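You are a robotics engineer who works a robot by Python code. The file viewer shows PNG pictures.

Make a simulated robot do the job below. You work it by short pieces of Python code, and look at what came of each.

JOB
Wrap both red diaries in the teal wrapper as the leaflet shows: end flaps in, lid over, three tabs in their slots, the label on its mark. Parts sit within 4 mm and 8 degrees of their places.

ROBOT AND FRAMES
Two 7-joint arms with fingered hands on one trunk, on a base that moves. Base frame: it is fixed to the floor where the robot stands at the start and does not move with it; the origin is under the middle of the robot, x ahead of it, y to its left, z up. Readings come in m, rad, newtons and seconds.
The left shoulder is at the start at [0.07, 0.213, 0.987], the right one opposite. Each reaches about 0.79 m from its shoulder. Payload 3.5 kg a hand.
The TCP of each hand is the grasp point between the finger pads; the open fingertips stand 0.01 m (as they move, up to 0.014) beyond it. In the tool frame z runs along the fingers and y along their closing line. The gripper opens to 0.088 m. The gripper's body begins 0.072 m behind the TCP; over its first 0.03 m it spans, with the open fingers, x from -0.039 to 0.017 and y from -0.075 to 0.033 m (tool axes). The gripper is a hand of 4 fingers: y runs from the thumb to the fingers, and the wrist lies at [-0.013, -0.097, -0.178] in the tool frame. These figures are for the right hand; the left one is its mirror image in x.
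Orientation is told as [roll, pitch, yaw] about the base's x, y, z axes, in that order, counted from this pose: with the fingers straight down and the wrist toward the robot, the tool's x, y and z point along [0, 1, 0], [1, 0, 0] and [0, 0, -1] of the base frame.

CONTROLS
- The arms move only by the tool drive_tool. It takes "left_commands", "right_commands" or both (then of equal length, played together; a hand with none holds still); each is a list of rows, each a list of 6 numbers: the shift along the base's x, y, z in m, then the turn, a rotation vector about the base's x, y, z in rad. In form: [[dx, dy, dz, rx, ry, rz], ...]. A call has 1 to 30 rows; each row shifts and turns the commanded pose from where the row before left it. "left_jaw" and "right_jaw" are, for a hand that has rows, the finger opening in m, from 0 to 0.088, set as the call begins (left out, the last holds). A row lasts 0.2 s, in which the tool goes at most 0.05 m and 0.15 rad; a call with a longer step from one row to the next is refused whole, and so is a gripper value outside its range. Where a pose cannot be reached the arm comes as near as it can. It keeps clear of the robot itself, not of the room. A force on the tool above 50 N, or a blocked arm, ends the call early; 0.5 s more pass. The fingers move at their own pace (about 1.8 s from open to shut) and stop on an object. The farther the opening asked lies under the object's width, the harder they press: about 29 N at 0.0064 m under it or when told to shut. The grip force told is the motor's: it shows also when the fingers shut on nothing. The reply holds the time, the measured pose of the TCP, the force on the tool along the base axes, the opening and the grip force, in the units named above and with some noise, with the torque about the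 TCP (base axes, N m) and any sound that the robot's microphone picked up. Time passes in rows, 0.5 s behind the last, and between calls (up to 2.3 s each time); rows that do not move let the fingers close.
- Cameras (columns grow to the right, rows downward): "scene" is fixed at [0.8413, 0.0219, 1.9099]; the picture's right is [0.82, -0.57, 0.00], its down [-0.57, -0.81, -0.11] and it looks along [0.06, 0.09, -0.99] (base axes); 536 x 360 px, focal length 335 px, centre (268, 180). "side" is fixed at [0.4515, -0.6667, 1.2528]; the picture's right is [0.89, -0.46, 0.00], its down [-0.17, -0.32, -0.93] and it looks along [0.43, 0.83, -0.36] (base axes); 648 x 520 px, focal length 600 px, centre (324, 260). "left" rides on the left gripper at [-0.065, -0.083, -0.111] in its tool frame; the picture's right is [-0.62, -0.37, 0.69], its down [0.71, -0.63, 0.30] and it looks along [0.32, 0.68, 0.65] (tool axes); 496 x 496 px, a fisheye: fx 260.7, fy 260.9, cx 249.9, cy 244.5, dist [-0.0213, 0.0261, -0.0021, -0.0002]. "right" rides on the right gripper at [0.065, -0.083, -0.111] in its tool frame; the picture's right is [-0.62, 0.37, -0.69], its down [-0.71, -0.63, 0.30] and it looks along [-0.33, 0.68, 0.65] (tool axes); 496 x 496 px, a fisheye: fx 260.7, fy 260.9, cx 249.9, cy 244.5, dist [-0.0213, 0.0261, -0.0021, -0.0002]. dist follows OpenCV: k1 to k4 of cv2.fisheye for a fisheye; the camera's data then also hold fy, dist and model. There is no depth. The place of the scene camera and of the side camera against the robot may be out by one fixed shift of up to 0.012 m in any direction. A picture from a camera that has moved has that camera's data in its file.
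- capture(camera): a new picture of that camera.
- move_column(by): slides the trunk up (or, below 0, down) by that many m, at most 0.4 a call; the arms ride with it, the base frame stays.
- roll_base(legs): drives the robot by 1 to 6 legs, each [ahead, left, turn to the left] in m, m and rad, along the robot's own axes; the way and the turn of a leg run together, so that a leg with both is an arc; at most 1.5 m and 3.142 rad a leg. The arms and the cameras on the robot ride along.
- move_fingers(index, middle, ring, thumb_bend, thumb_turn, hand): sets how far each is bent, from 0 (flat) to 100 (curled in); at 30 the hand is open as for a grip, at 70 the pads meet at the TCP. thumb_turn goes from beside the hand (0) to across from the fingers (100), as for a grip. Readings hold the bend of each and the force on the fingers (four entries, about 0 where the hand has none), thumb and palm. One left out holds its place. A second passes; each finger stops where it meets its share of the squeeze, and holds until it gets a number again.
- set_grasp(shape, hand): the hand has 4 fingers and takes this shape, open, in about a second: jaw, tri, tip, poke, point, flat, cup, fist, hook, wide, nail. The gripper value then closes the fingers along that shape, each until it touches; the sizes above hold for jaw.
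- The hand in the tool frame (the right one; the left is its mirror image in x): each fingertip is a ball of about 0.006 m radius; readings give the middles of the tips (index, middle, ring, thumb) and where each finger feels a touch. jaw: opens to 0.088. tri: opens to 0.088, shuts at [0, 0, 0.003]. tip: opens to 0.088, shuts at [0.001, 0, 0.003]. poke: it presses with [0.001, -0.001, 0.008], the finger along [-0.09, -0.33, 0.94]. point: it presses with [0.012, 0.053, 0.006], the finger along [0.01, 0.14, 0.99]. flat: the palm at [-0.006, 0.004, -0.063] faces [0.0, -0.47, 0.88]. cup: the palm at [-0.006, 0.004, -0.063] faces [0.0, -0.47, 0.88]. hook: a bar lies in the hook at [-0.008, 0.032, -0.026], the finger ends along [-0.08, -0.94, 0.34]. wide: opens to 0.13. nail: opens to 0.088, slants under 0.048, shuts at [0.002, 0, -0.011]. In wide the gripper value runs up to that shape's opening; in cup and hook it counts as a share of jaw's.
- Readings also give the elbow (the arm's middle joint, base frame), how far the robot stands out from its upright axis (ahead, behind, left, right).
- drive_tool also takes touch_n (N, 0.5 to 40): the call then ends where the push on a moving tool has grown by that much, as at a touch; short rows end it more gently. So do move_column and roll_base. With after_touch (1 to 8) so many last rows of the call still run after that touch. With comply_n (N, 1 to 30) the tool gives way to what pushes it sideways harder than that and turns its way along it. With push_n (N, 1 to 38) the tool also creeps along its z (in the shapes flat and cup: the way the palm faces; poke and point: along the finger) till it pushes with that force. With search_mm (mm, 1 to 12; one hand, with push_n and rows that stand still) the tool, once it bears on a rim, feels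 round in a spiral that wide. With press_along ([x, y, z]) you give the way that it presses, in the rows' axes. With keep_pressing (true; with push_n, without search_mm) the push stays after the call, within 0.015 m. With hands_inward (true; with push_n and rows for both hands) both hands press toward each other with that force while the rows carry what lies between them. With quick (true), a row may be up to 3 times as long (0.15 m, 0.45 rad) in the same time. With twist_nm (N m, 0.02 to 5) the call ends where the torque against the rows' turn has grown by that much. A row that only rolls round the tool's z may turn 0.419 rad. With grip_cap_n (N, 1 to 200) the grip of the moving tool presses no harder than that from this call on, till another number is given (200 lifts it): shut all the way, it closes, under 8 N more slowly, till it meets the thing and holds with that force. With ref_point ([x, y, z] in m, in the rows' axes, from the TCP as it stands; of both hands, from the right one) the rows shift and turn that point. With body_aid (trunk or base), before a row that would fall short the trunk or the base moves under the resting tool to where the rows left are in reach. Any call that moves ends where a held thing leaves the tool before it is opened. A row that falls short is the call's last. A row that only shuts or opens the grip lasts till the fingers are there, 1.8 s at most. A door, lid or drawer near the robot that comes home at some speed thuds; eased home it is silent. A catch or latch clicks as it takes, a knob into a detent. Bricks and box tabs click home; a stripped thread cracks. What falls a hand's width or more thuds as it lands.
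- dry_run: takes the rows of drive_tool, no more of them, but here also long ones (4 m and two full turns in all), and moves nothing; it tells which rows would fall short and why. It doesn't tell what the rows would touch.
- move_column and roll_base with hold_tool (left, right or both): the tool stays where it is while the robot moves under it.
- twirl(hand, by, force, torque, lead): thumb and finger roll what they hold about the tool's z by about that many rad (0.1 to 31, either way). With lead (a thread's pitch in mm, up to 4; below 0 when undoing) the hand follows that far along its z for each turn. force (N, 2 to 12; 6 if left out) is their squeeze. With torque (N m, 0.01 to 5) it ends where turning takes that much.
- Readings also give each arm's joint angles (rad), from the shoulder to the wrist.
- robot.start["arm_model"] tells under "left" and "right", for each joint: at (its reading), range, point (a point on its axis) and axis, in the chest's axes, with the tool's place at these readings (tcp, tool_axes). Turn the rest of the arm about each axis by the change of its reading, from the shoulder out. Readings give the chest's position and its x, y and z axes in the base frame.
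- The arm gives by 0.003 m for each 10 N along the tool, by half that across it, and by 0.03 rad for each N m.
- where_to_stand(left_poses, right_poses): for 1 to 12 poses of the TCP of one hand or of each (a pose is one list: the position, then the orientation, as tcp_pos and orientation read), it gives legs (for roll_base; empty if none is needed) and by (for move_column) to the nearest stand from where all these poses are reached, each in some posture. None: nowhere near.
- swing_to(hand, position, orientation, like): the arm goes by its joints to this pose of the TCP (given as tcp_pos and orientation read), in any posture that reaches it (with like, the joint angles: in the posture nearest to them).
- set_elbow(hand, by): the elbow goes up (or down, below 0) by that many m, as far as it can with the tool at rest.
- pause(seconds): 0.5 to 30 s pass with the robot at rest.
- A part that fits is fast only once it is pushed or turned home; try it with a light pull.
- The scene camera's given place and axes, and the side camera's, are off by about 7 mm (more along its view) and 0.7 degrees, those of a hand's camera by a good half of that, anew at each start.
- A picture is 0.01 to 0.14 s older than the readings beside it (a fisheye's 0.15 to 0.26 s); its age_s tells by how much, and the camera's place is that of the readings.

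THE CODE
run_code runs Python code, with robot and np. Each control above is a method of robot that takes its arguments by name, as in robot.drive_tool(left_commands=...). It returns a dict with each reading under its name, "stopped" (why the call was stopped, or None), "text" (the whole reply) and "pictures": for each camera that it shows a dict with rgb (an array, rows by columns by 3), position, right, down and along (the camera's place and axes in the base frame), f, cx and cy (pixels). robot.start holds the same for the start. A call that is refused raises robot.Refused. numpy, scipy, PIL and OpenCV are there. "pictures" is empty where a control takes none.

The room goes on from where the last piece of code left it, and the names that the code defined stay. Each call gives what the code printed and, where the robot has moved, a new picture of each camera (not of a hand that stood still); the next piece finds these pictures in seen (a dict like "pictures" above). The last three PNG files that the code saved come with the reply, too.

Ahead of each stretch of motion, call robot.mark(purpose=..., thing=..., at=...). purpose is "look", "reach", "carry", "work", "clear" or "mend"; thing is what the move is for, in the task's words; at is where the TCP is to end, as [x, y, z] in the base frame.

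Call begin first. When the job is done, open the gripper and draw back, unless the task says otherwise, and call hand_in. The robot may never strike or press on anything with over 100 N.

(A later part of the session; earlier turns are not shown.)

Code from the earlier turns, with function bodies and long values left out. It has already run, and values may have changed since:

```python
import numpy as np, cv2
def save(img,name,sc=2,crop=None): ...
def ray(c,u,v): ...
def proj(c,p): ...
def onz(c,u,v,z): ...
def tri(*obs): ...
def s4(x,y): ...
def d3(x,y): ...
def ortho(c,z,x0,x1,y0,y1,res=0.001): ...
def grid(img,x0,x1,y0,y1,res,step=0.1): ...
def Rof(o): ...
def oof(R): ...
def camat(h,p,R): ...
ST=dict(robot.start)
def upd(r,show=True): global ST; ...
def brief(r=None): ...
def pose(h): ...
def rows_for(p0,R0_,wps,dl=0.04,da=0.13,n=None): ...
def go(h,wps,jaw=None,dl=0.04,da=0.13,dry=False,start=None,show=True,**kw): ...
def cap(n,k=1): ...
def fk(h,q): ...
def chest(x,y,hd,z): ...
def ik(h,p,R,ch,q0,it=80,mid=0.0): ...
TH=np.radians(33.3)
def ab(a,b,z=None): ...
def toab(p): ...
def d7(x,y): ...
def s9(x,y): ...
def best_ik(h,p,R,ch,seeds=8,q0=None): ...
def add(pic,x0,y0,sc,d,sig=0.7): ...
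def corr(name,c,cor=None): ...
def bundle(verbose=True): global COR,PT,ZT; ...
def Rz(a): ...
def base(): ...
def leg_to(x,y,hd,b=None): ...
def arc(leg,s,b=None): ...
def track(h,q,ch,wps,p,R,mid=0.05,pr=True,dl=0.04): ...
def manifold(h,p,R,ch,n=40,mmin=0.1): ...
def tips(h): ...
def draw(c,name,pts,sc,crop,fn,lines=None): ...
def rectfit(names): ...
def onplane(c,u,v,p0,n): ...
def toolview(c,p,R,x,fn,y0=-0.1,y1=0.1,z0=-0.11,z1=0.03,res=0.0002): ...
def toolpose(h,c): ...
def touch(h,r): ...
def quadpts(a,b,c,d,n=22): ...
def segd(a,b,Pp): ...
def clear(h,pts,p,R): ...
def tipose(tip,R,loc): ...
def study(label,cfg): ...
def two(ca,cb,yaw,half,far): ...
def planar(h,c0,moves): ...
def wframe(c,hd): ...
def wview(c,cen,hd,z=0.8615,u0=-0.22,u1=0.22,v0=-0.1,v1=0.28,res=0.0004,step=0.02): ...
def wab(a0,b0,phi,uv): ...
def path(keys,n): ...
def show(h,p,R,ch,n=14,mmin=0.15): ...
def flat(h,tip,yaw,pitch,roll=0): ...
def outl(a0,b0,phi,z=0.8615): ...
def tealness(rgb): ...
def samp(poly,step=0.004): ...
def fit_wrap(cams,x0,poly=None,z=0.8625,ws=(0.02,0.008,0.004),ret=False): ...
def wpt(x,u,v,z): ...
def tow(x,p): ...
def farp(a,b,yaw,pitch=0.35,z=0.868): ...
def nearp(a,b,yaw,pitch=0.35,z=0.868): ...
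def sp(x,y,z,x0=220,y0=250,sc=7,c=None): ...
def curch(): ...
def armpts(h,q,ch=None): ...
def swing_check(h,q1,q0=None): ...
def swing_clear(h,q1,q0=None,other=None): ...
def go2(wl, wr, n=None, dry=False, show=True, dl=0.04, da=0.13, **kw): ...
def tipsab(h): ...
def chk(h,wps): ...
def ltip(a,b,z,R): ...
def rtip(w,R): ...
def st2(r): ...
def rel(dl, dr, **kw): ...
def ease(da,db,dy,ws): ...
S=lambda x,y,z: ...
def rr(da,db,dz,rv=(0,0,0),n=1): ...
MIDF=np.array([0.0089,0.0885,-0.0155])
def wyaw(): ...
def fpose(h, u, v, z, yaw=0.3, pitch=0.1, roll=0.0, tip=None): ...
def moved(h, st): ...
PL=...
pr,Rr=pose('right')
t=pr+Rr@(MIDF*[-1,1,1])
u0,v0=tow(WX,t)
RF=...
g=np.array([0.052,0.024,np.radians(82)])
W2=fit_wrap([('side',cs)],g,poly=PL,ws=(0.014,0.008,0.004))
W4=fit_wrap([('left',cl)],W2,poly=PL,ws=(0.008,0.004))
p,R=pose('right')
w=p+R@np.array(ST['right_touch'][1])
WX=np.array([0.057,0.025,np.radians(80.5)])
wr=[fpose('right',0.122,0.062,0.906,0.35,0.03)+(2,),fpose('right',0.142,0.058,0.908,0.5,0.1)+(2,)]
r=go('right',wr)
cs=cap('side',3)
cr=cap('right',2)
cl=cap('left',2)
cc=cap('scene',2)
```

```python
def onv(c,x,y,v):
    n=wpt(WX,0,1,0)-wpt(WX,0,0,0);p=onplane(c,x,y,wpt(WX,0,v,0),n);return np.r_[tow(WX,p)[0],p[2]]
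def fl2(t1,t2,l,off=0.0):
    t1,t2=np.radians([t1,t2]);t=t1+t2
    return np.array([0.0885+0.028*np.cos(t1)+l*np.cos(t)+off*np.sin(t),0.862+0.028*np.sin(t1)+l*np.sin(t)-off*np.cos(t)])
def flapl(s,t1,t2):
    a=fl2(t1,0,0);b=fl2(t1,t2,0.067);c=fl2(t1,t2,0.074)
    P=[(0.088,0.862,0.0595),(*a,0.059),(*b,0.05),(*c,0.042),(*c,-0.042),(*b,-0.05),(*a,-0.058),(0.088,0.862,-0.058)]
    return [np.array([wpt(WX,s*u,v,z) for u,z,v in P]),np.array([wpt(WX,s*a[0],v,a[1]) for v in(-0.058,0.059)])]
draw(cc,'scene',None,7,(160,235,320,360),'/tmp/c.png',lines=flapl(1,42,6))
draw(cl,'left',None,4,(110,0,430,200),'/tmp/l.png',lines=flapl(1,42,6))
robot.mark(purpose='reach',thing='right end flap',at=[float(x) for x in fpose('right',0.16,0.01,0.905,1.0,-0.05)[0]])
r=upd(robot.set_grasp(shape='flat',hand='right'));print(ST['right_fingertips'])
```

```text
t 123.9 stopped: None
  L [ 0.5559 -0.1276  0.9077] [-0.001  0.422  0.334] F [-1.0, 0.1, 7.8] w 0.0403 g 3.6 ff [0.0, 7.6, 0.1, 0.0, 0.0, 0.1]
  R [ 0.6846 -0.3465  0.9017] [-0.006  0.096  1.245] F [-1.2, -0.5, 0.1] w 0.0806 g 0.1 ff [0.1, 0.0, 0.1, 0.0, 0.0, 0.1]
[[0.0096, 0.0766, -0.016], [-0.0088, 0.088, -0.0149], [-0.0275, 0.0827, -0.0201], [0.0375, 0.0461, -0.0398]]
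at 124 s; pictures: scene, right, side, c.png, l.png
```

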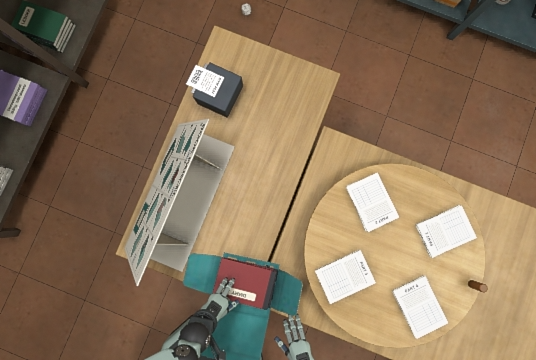

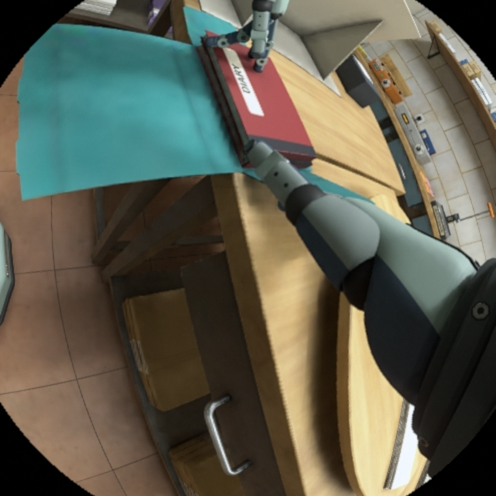

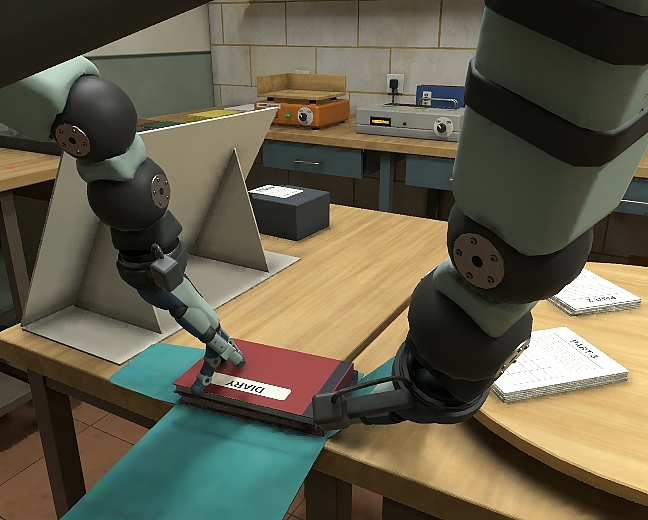

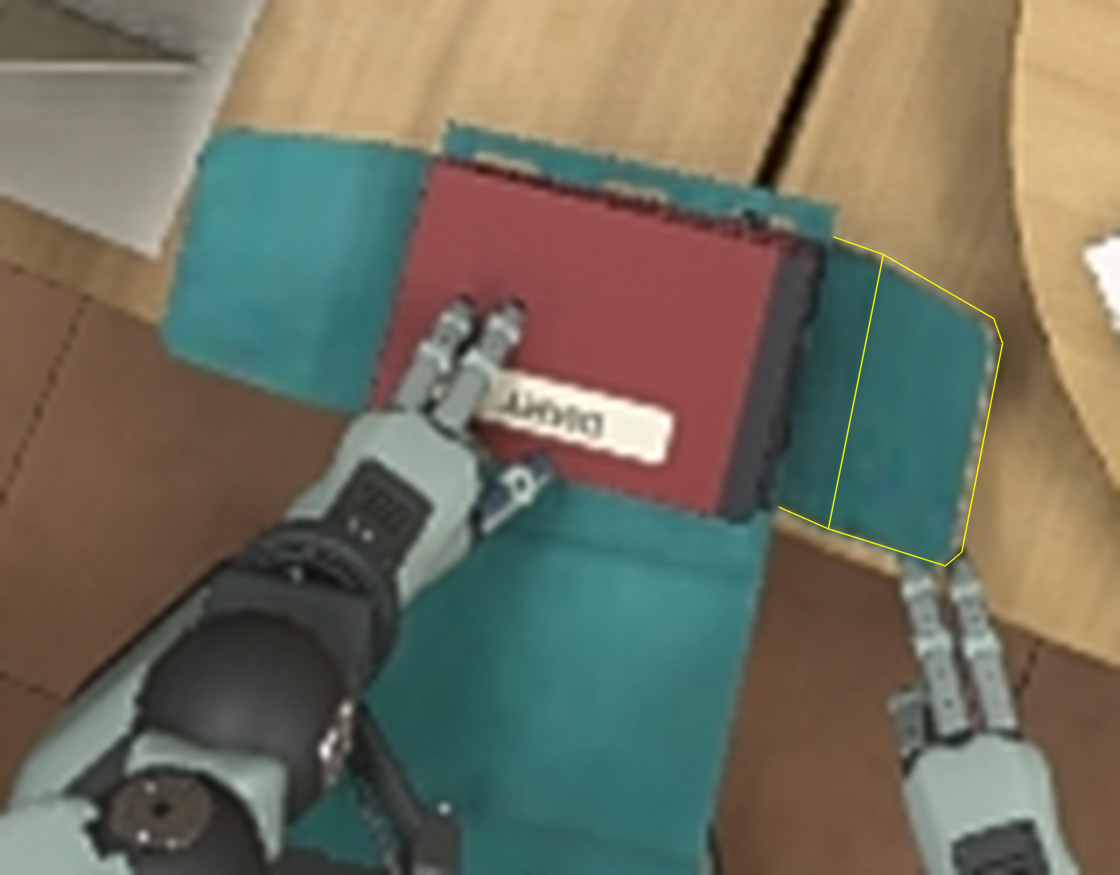

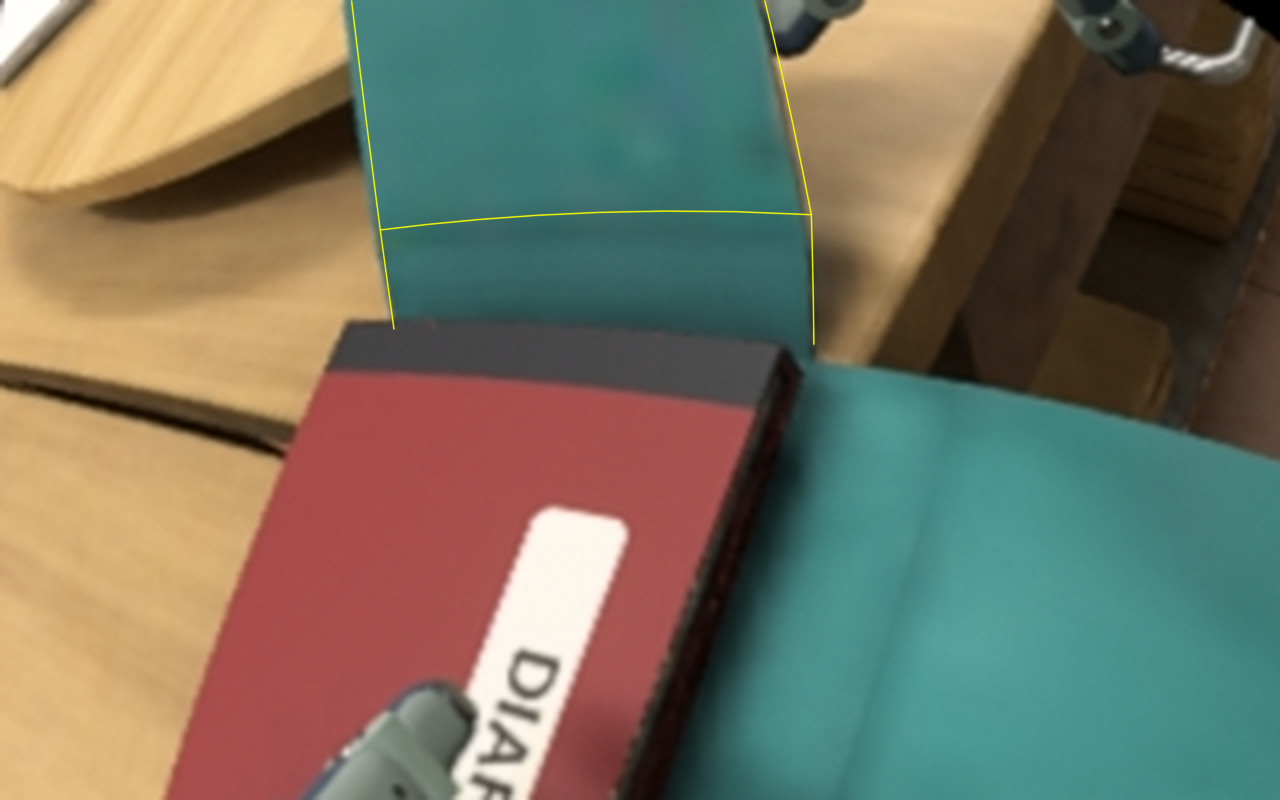

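```python
sched=[(50,10,0.012,-0.05),(64,16,0.010,-0.02),(77,26,0.009,0.03),(87,42,0.008,0.1),(90,62,0.008,0.17),(90,78,0.008,0.22),(90,88,0.008,0.25)]
wr=[fpose('right',0.163,0.05,0.906,0.8,0.02)+(3,),fpose('right',0.159,0.008,0.907,1.0,-0.05)+(2,)]
for t1,t2,off,pt in sched:
    u,z=fl2(t1,t2,0.046,off);print(u.round(4),z.round(4));wr.append(fpose('right',u,0.005,z,1.0,pt)+(2 if t2<70 else 1,))
chk('right',[wr[1],wr[4],wr[-1]])
rd=go('right',wr,dry=True)
if 'every row is in reach' in rd['text']:
    robot.mark(purpose='work',thing='right end flap',at=[float(x) for x in wr[-1][0]])
    r=go('right',wr)
    st2(r)
    cs=cap('side',3);cr=cap('right',2);cl=cap('left',2);cc=cap('scene',2)
    save(np.hstack([cl['rgb'],cr['rgb']]),'/tmp/h.png',1.8)
    save(cc['rgb'],'/tmp/c.png',7,(160,235,320,360))
```

```text
0.1399 0.9173
0.1186 0.9307
0.0932 0.9361
0.0672 0.9307
0.0516 0.9187
0.0452 0.9074
0.0428 0.8996
now clr 0.384
 err 0.0001 [ 1.76  0.52  0.22  1.13 -0.47 -0.58 -1.33] clr 0.400 elbow [-0.208 -0.322  1.258] wrist [ 0.002 -0.312  1.06 ]
 err 0.0001 [ 1.94  0.37  0.19  1.35 -0.33 -0.46 -1.25] clr 0.344 elbow [-0.201 -0.281  1.311] wrist [-0.    -0.235  1.104]
 err 0.0001 [ 1.93  0.12  0.21  1.31 -0.14 -0.47 -1.11] clr 0.278 elbow [-0.188 -0.21   1.314] wrist [ 0.008 -0.148  1.103]
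17 every row is in reach
right fingertips at the last pose, as now bent (base frame): [[0.678, -0.168, 0.902], [0.694, -0.155, 0.897], [0.714, -0.156, 0.904], [0.654, -0.197, 0.932]]
t 127.8 stopped: None
  L [ 0.5558 -0.1274  0.9076] [-0.003  0.425  0.33 ] F [-1.1, 0.2, 7.5] w 0.0403 g 3.8 ff [0.1, 7.5, 0.0, 0.1, 0.1, 0.0]
  R [ 0.701  -0.2441  0.9058] [0.002 0.241 1.752] F [0.8, -1.4, 1.4] w 0.0 g 0.2 ff [0.0, 1.4, 0.0, 0.1, 0.1, 0.0]
   ["right joints allow a turn about the tool's z of: [1.745, -0.873]"]
left [[-0.0179, 0.07, 0.8928], [0.0528, 0.0666, 0.8885], [0.0475, 0.0871, 0.8923], [0.0084, 0.0336, 0.9232]]
  touch [None, [0.0527, 0.0675, 0.8851], None, None] F ab [-0.8  0.8  7.5] bend [50.0, 0.0, 0.0, 33.0, 6.0]
right [[0.0386, -0.0184, 0.9029], [0.0606, -0.0168, 0.8996], [0.0755, -0.0286, 0.9055], [0.0072, -0.0321, 0.9328]]
  touch [None, [0.0606, -0.0173, 0.8957], None, None] F ab [-0.1 -1.6  1.4] bend [2.0, 0.0, 0.0, 70.0, 0.0]
at 128 s; pictures: scene, right, side, h.png, c.png
```

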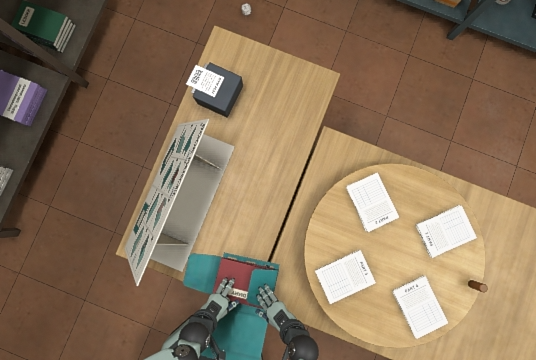

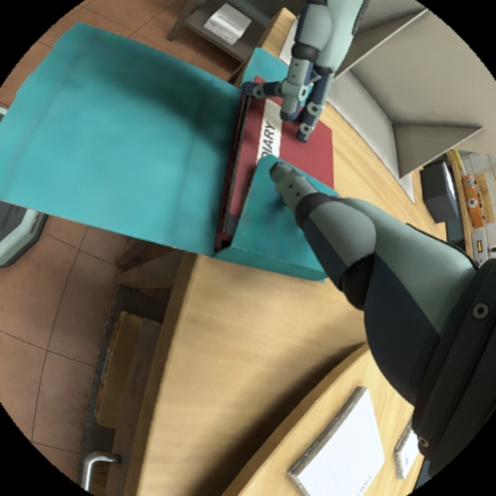

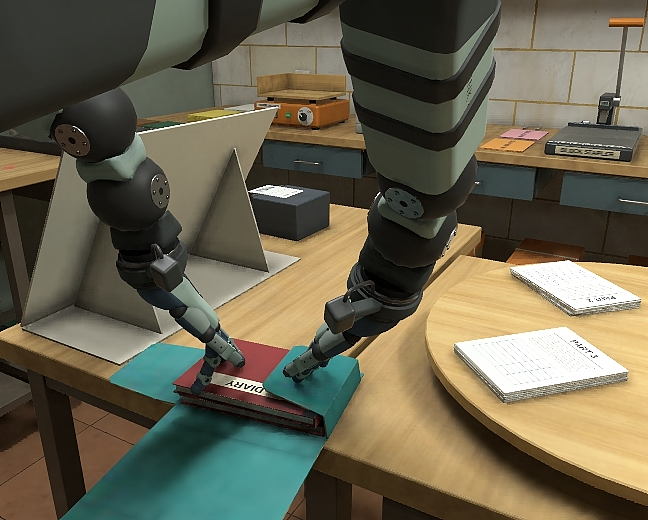

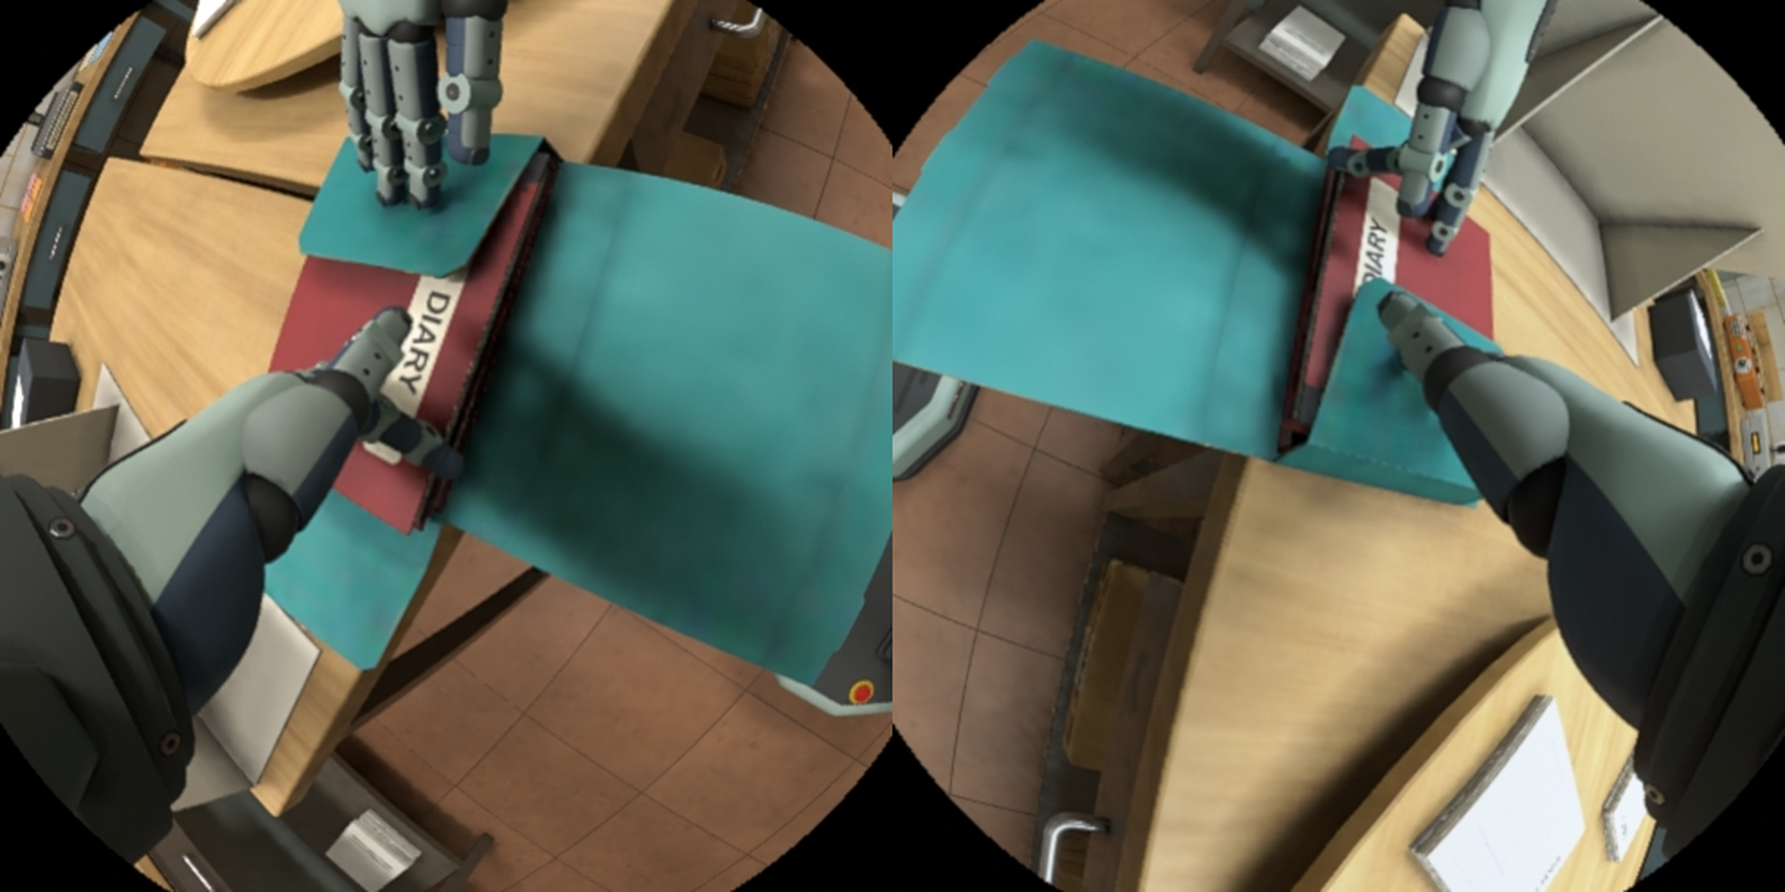

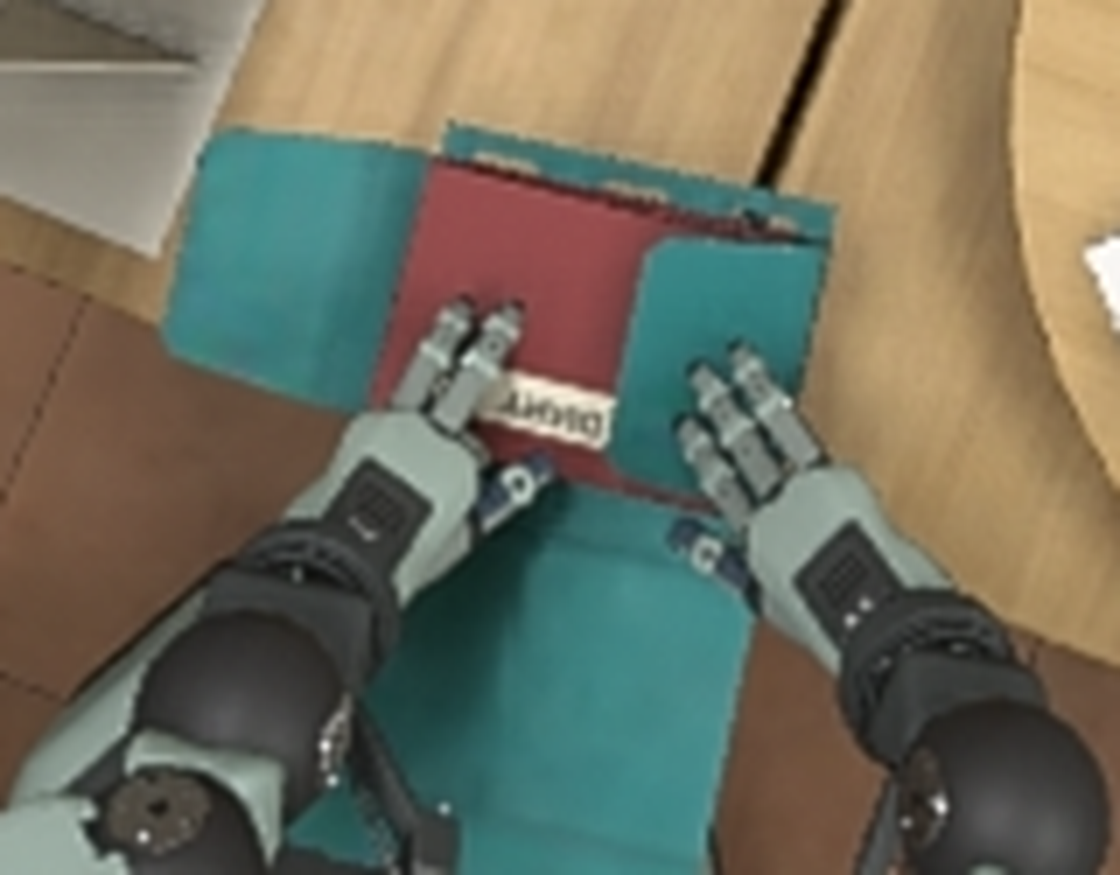

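```python
c0=wpt(WX,0,0,0.89)
mv=[(0,0,0,2)]+ease(-0.041,-0.005,np.radians(-5.5),[1,2,2.5,2.5,2,1])
L_=planar('left',c0,mv);R_=planar('right',c0,mv)
R_[0][2]-=0.006;R_[1][2]-=0.004;L_[1][2]+=0.0015
print(robot.dry_run(left_commands=L_,right_commands=R_)['text'])
robot.mark(purpose='work',thing='teal wrapper',at=[float(x) for x in pose('right')[0]+np.sum(R_,0)[:3]])
r=upd(robot.drive_tool(left_commands=L_,right_commands=R_))
st2(r)
cs=cap('side',3);cr=cap('right',2);cl=cap('left',2);cc=cap('scene',2)
PL2=PL[:-2]
g=np.array([0.02,0.02,np.radians(85.5)])
W2=fit_wrap([('side',cs)],g,poly=PL2,ws=(0.014,0.008,0.004))
W3=fit_wrap([('right',cr)],W2,poly=PL2,ws=(0.008,0.004))
W4=fit_wrap([('left',cl)],W2,poly=PL2,ws=(0.008,0.004))
save(np.hstack([cl['rgb'],cr['rgb']]),'/tmp/h.png',1.8)
save(cs['rgb'],'/tmp/s.png',3,(20,280,460,520))
```

```text
every row is in reach
left fingertips at the last pose, as now bent (base frame): [[0.545, -0.143, 0.892], [0.609, -0.113, 0.885], [0.594, -0.097, 0.889], [0.586, -0.163, 0.921]]
right fingertips at the last pose, as now bent (base frame): [[0.641, -0.195, 0.892], [0.659, -0.183, 0.888], [0.678, -0.187, 0.894], [0.619, -0.221, 0.921]]
t 129.9 stopped: None
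  L [ 0.5236 -0.1438  0.908 ] [-0.005  0.431  0.235] F [1.7, 0.1, 3.5] w 0.0403 g 2.2 ff [0.0, 4.1, 0.0, 0.1, 0.1, 0.0]
  R [ 0.6579 -0.2733  0.896 ] [-0.006  0.241  1.647] F [1.1, -1.1, 2.9] w 0.0 g 0.1 ff [0.0, 3.1, 0.1, 0.0, 0.0, 0.0]
   ["left joints allow a turn about the tool's z of: [1.745, -1.047]", "right joints allow a turn about the tool's z of: [1.571, -1.571]"]
left [[-0.055, 0.0719, 0.8931], [0.0163, 0.0625, 0.8893], [0.0116, 0.0828, 0.8922], [-0.0321, 0.0332, 0.9233]]
  touch [None, [0.0171, 0.0615, 0.8856], None, None] F ab [ 1.5 -0.8  3.5] bend [50.0, 0.0, 0.0, 33.0, 6.0]
right [[-0.0046, -0.0237, 0.8917], [0.0176, -0.0201, 0.8914], [0.0301, -0.0357, 0.8959], [-0.0384, -0.0321, 0.9227]]
  touch [None, [0.0174, -0.0195, 0.8881], None, None] F ab [ 0.3 -1.5  2.9] bend [3.0, 0.0, 0.0, 70.0, 0.0]
wrapper a,b [-0.0282  0.009 ] phi 81.7 n 28 grow -0.0003 rms 0.0005
wrapper a,b [-0.2534 -0.0276] phi 80.3 n 49 grow -0.0009 rms 0.0005
wrapper a,b [-0.0682  0.0059] phi 81.3 n 30 grow -0.0019 rms 0.0002
at 130 s; pictures: scene, right, left, side, h.png, s.png
```

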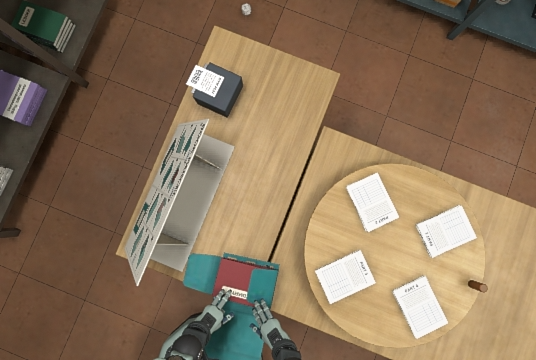

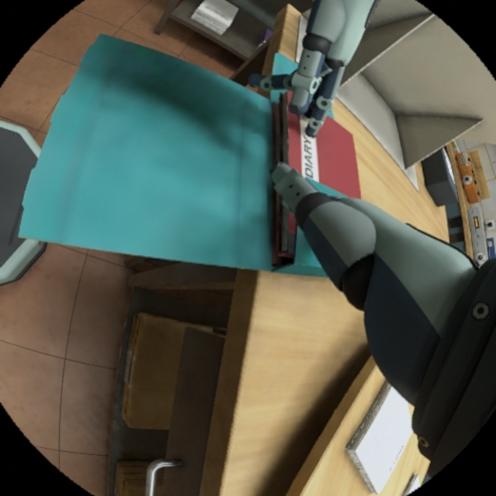

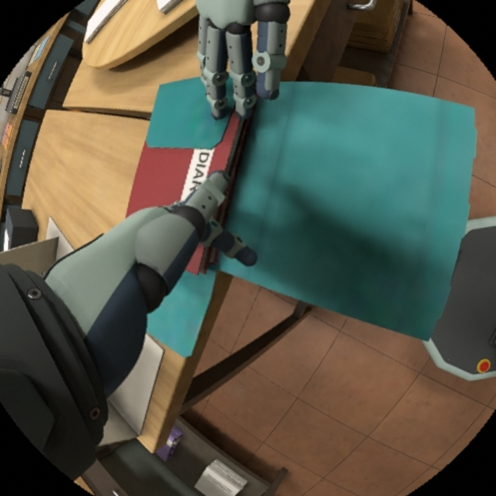

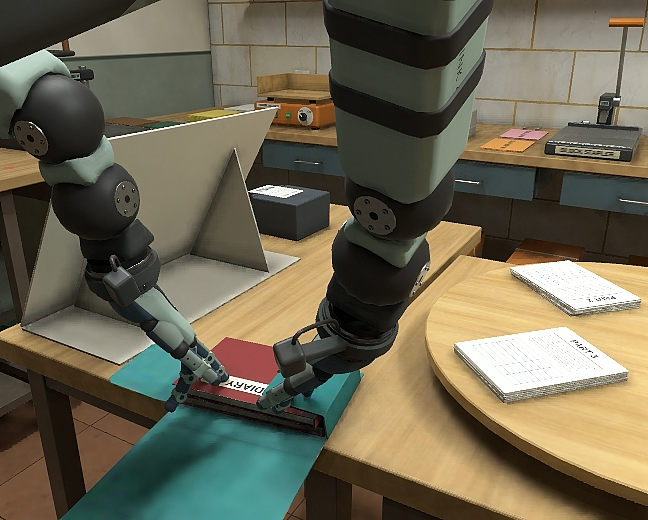

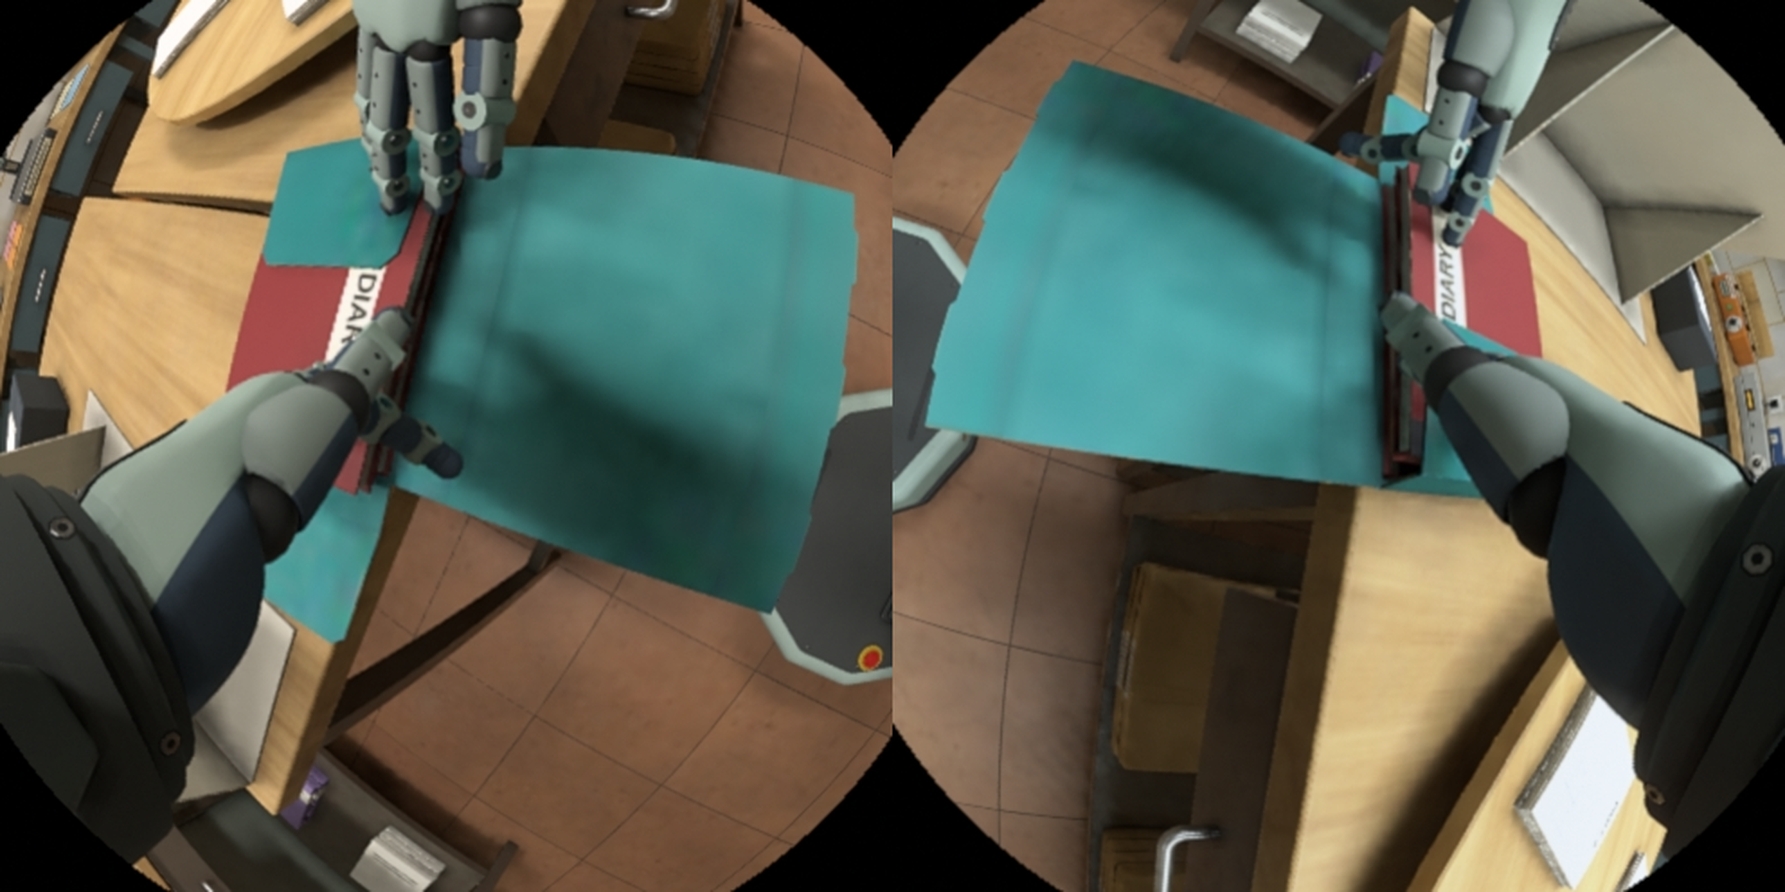

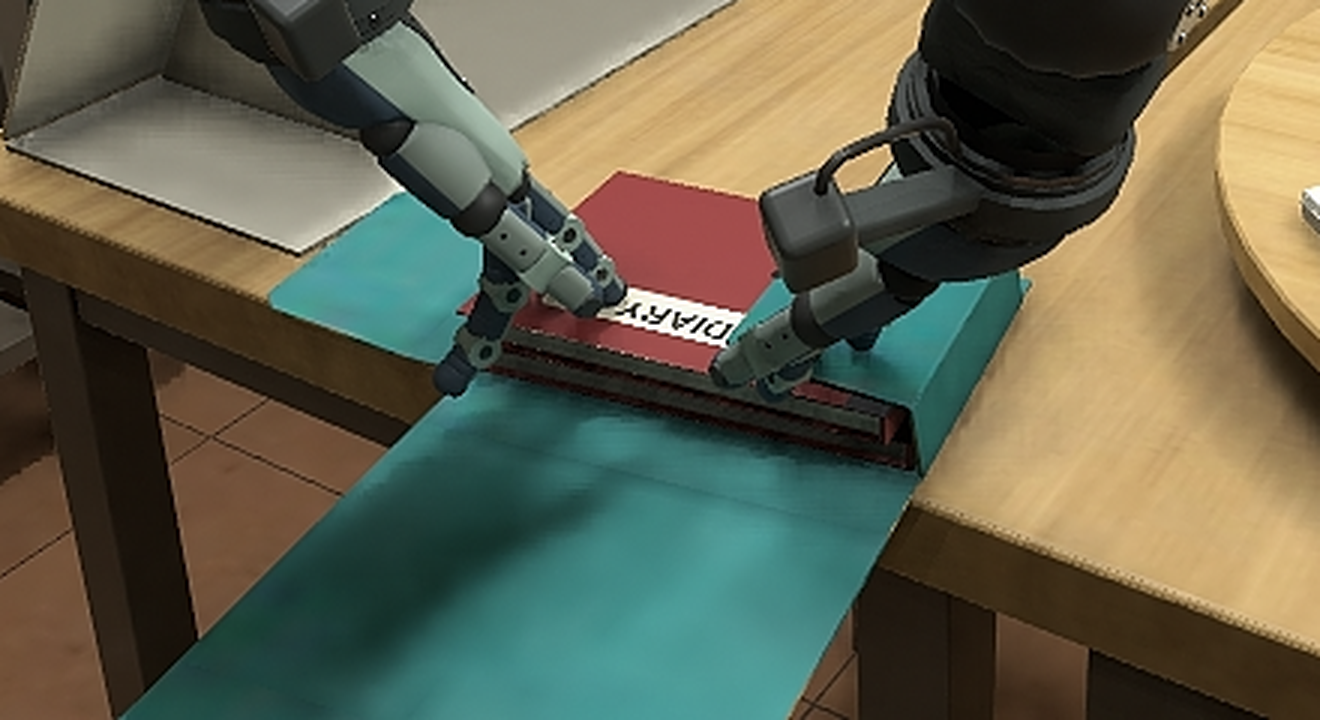

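```python
W2=fit_wrap([('side',cs)],WX,poly=PL2,ws=(0.008,0.004));WX=W2
IDX=np.array([-0.0051,0.0284,0.0034])
for h in('left','right'): print([np.r_[tow(WX,t),t[2]].round(4) for t in tips(h)])
wl=[fpose('left',0.043,0.09,0.918,0.42,0.4,tip=IDX)+(1,),fpose('left',-0.005,-0.065,0.912,0.6,0.2,tip=IDX)+(4,),fpose('left',-0.018,-0.083,0.895,0.6,0.12,tip=IDX)+(1,),fpose('left',-0.018,-0.083,0.872,0.6,0.12,tip=IDX)+(2,)]
chk('left',wl)
p,R=wl[-1][:2];print([np.r_[tow(WX,t),t[2]].round(4) for t in p+np.array(ST['left_fingertips'])@R.T])
cam=p+R@np.array([-0.068,-0.088,-0.116]);print('cam',tow(WX,cam),cam[2])
go('left',wl,dry=True)
```

```text
wrapper a,b [0.0587 0.0261] phi 80.2 n 93 grow 0.0006 rms 0.0007
[array([-0.0646,  0.1042,  0.8931]), array([-0.0431,  0.0355,  0.8893]), array([-0.0639,  0.0367,  0.8922]), array([-0.0225,  0.0883,  0.9233])]
[array([0.0382, 0.0709, 0.8917]), array([0.0385, 0.0484, 0.8914]), array([0.056 , 0.0388, 0.8959]), array([0.0408, 0.1056, 0.9227])]
now clr 0.126
 err 0.0000 [ 1.91  0.07  0.87  1.53  0.81 -0.14 -0.38] clr 0.139 elbow [-0.204  0.245  1.319] wrist [-0.076  0.081  1.134]
 err 0.0002 [ 1.6  -0.21  0.63  0.52  0.54 -0.53 -0.79] clr 0.104 elbow [-0.201  0.167  1.223] wrist [0.052 0.084 1.115]
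 err 0.0001 [ 1.44 -0.29  0.48  0.25  0.39 -0.6  -0.7 ] clr 0.110 elbow [-0.212  0.148  1.177] wrist [0.057 0.081 1.09 ]
 err 0.0012 [ 1.37 -0.29  0.07  0.2   0.02 -0.66 -0.24] clr 0.111 elbow [-0.216  0.157  1.153] wrist [0.056 0.082 1.067]
[array([ 0.018, -0.083,  0.872]), array([ 0.0439, -0.1478,  0.89  ]), array([ 0.0229, -0.1481,  0.8894]), array([ 0.0553, -0.0863,  0.9112])]
cam [0.0127 0.0361] 1.004475852049382
8 left hand would fall short: row 8 (row 8: the arm is stretched; short by 0.012 m and 0.0 rad; the last pose is in reach with the trunk moved by -0.05 m; with body_aid the robot looks for a place from which the rows are in reach)
left fingertips at the last pose, as now bent (base frame): [[0.738, -0.075, 0.87], [0.804, -0.05, 0.887], [0.789, -0.034, 0.886], [0.767, -0.1, 0.909]]
at 130 s; pictures: scene, side
```

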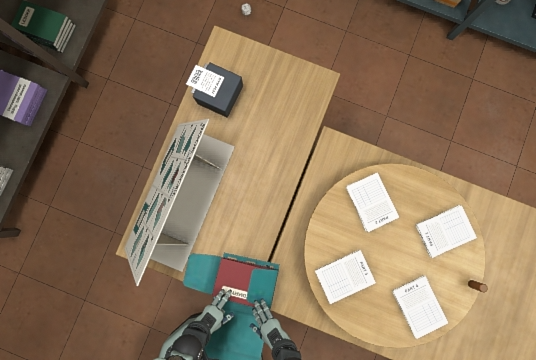

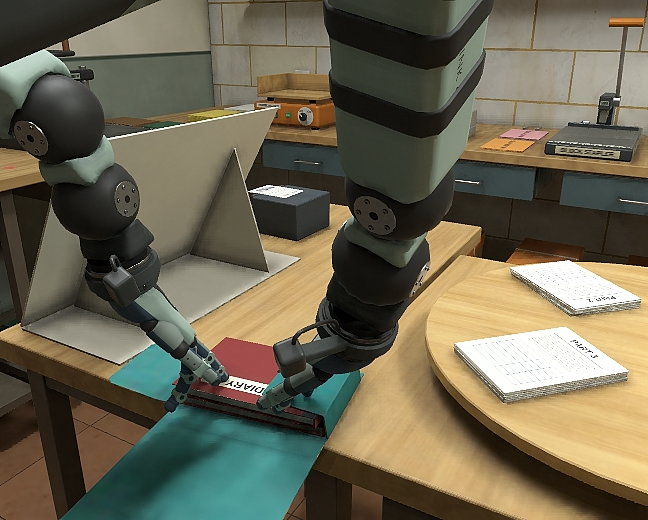

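```python
def ntip(h,tip=None):
    p,R=pose(h);s=1 if h=='right' else -1;t=p+R@((MIDF if tip is None else np.array(tip))*[-s,1,1]);return np.r_[tow(WX,t),t[2]]
zr=ntip('right')[2];print(ntip('right'),ntip('left'))
wr=[fpose('right',0.041,0.032,zr+0.0012,1.1,0.25),fpose('right',0.042,0.014,zr+0.0012,1.3,0.25),None]
wl=[None,None,fpose('left',0.05,0.095,0.918,0.35,0.35,tip=IDX)]
st=(-0.47,0.0,0.15);xy=ab(st[0],st[1]);ch=chest(xy[0],xy[1],TH+st[2],1.24)
W0=WX.copy()
print('hook');p,R=moved('left',st)
track('left',np.array(ST['left_joint angles']),ch,[fpose('left',-0.018,-0.083,0.872,0.6,0.12,tip=IDX)],p,R)
WX=np.array([0.018,0.02,np.radians(86)])
print('left flap, lid')
o=track('left',np.array(ST['left_joint angles']),ch,[fpose('left',0.136,0.03,0.83,0.4,-0.15),fpose('left',0.09,0.0,0.93,0.6,0.05),fpose('left',0.05,0.0,0.895,0.6,0.25),fpose('left',0.12,0.17,0.85,1.0,-0.1),fpose('left',0.065,0.17,0.84,1.1,-0.15),fpose('left',0.06,0.1,0.96,0.6,0),fpose('left',0.05,-0.02,0.9,0.3,0.2)],p,R)
print('right hold')
p,R=pose('right')
o=track('right',np.array(ST['right_joint angles']),curch(),[fpose('right',0.042,-0.02,0.895,1.3,0.25)+(ch,),fpose('right',-0.028,-0.025,0.895,1.92,0.3)+(ch,),fpose('right',0.12,-0.07,0.91,1.92,0.2)+(ch,)],p,R)
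WX=W0
go2(wl,wr,n=[2,2,2],dry=True)
```

```text
[0.0408 0.0504 0.89  ] [-0.0459  0.043   0.8851]
hook
  err 0.000 marg 0.27 [ 1.64 -0.13  0.76  0.99  0.47 -0.11 -0.76] elbow [-0.14  0.21] 1.24
left flap, lid
  err 0.000 marg 0.46 [ 1.5   0.5   0.35  2.04 -0.59  0.87 -1.46] elbow [-0.2   0.39] 1.19
  err 0.000 marg 0.34 [ 2.03  0.41  0.55  2.17  0.23  0.46 -0.86] elbow [-0.19  0.36] 1.34
  err 0.000 marg 0.43 [ 1.99  0.16  0.65  1.99  0.43  0.23 -0.6 ] elbow [-0.16  0.29] 1.34
  err 0.000 marg 0.23 [ 1.62  0.86  0.2   2.26 -0.49  0.34 -2.14] elbow [-0.27  0.47] 1.22
  err 0.000 marg 0.29 [ 1.49  0.7   0.33  2.18 -0.51  0.36 -2.13] elbow [-0.24  0.44] 1.19
  err 0.016 marg 0.04 [ 1.74  0.57  1.05  2.47  0.82  0.78 -0.63] elbow [-0.2  0.4] 1.27
  err 0.000 marg 0.11 [ 1.71  0.26  1.09  1.93  0.95  0.44 -0.36] elbow [-0.15  0.31] 1.27
right hold
  err 0.000 marg 0.63 [ 2.09  0.23  0.1   1.78 -0.19 -0.23 -1.33] elbow [-0.1  -0.23] 1.36
  err 0.000 marg 0.40 [ 1.92 -0.01  0.14  1.28 -0.28 -0.7  -1.61] elbow [-0.09 -0.15] 1.32
  err 0.000 marg 0.48 [ 1.77  0.33  0.1   0.92 -0.43 -1.05 -1.77] elbow [-0.08 -0.25] 1.27
6 every row is in reach
left fingertips at the last pose, as now bent (base frame): [[0.562, -0.148, 0.916], [0.621, -0.106, 0.917], [0.603, -0.094, 0.919], [0.603, -0.162, 0.949]]
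right fingertips at the last pose, as now bent (base frame): [[0.674, -0.177, 0.894], [0.685, -0.158, 0.892], [0.706, -0.155, 0.895], [0.665, -0.21, 0.923]]
at 130 s; pictures: scene, side
```

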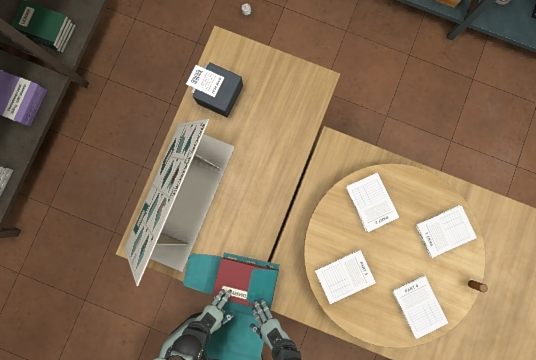

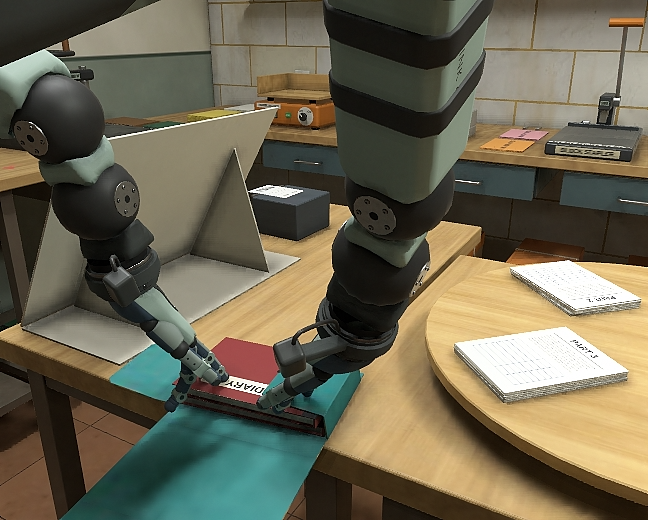

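```python
robot.mark(purpose='mend',thing='right end flap',at=[float(x) for x in wr[1][0]])
r=go2(wl,wr,n=[2,2,2])
print(ntip('right'),ntip('left',IDX))
st=(-0.495,0.0,0.17);xy=ab(st[0],st[1])
p,R=moved('left',st);print('left after',tow(WX,p+R@IDX),'gap to right TCP',np.linalg.norm(p-pose('right')[0]))
robot.mark(purpose='reach',thing='teal wrapper',at=[float(x) for x in p])
r=upd(robot.roll_base(legs=[leg_to(xy[0],xy[1],TH+st[2])],hold_tool='right'))
print(toab(np.r_[base()[:2],0]),base()[2]-TH);st2(r)
cs=cap('side',3)
W2=fit_wrap([('side',cs)],WX,poly=PL2,ws=(0.008,0.004))
print(ntip('right'),ntip('left',IDX))
```

```text
t 131.7 stopped: None
  L [ 0.5364 -0.1534  0.93  ] [0.002 0.365 0.401] F [0.0, 1.1, -0.1] w 0.0403 g 0.1 ff [0.0, 0.0, 0.1, 0.0, 0.0, 0.0]
  R [ 0.7193 -0.2425  0.8987] [0.004 0.245 2.066] F [-2.5, -0.6, 5.2] w 0.0 g 0.0 ff [0.0, 6.0, 0.0, 0.0, 0.1, 0.0]
   ["left joints allow a turn about the tool's z of: [2.094, -1.047]", "right joints allow a turn about the tool's z of: [1.92, -0.524]"]
[0.0404 0.0161 0.8922] [-0.0518  0.0981  0.9167]
left after [-0.0887  0.0408] gap to right TCP 0.22684970503039079
t 134.3 stopped: None
  L [ 0.5544 -0.0912  0.9291] [0.003 0.369 0.528] F [-0.2, 0.6, -1.1] w 0.0403 g 0.1 ff [0.0, 0.0, 0.0, 0.0, 0.1, 0.1]
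  R [ 0.7211 -0.2422  0.8989] [0.006 0.254 2.06 ] F [1.0, -0.2, 3.6] w 0.0 g 0.1 ff [0.1, 3.0, 0.1, 0.1, 0.0, 0.1]
[-0.4947  0.0021] 0.16780535908588834
left [[0.0033, 0.1056, 0.9157], [0.0675, 0.1163, 0.9132], [0.064, 0.1351, 0.9187], [0.0344, 0.0749, 0.9478]]
  touch [] F ab [ 0.2  0.6 -1.1] bend [50.0, 0.0, 0.0, 33.0, 6.0]
right [[0.0339, -0.0254, 0.8956], [0.0509, -0.0163, 0.8929], [0.0701, -0.0235, 0.8974], [0.0063, -0.0472, 0.9253]]
  touch [None, [0.0507, -0.0169, 0.888], None, None] F ab [ 0.7 -0.7  3.6] bend [1.0, 0.0, 0.0, 70.0, 0.0]
wrapper a,b [0.0571 0.0239] phi 80.9 n 100 grow 0.0003 rms 0.0007
[0.0416 0.014  0.8916] [-0.0878  0.0409  0.9157]
at 134 s; pictures: scene, right, left, side
```

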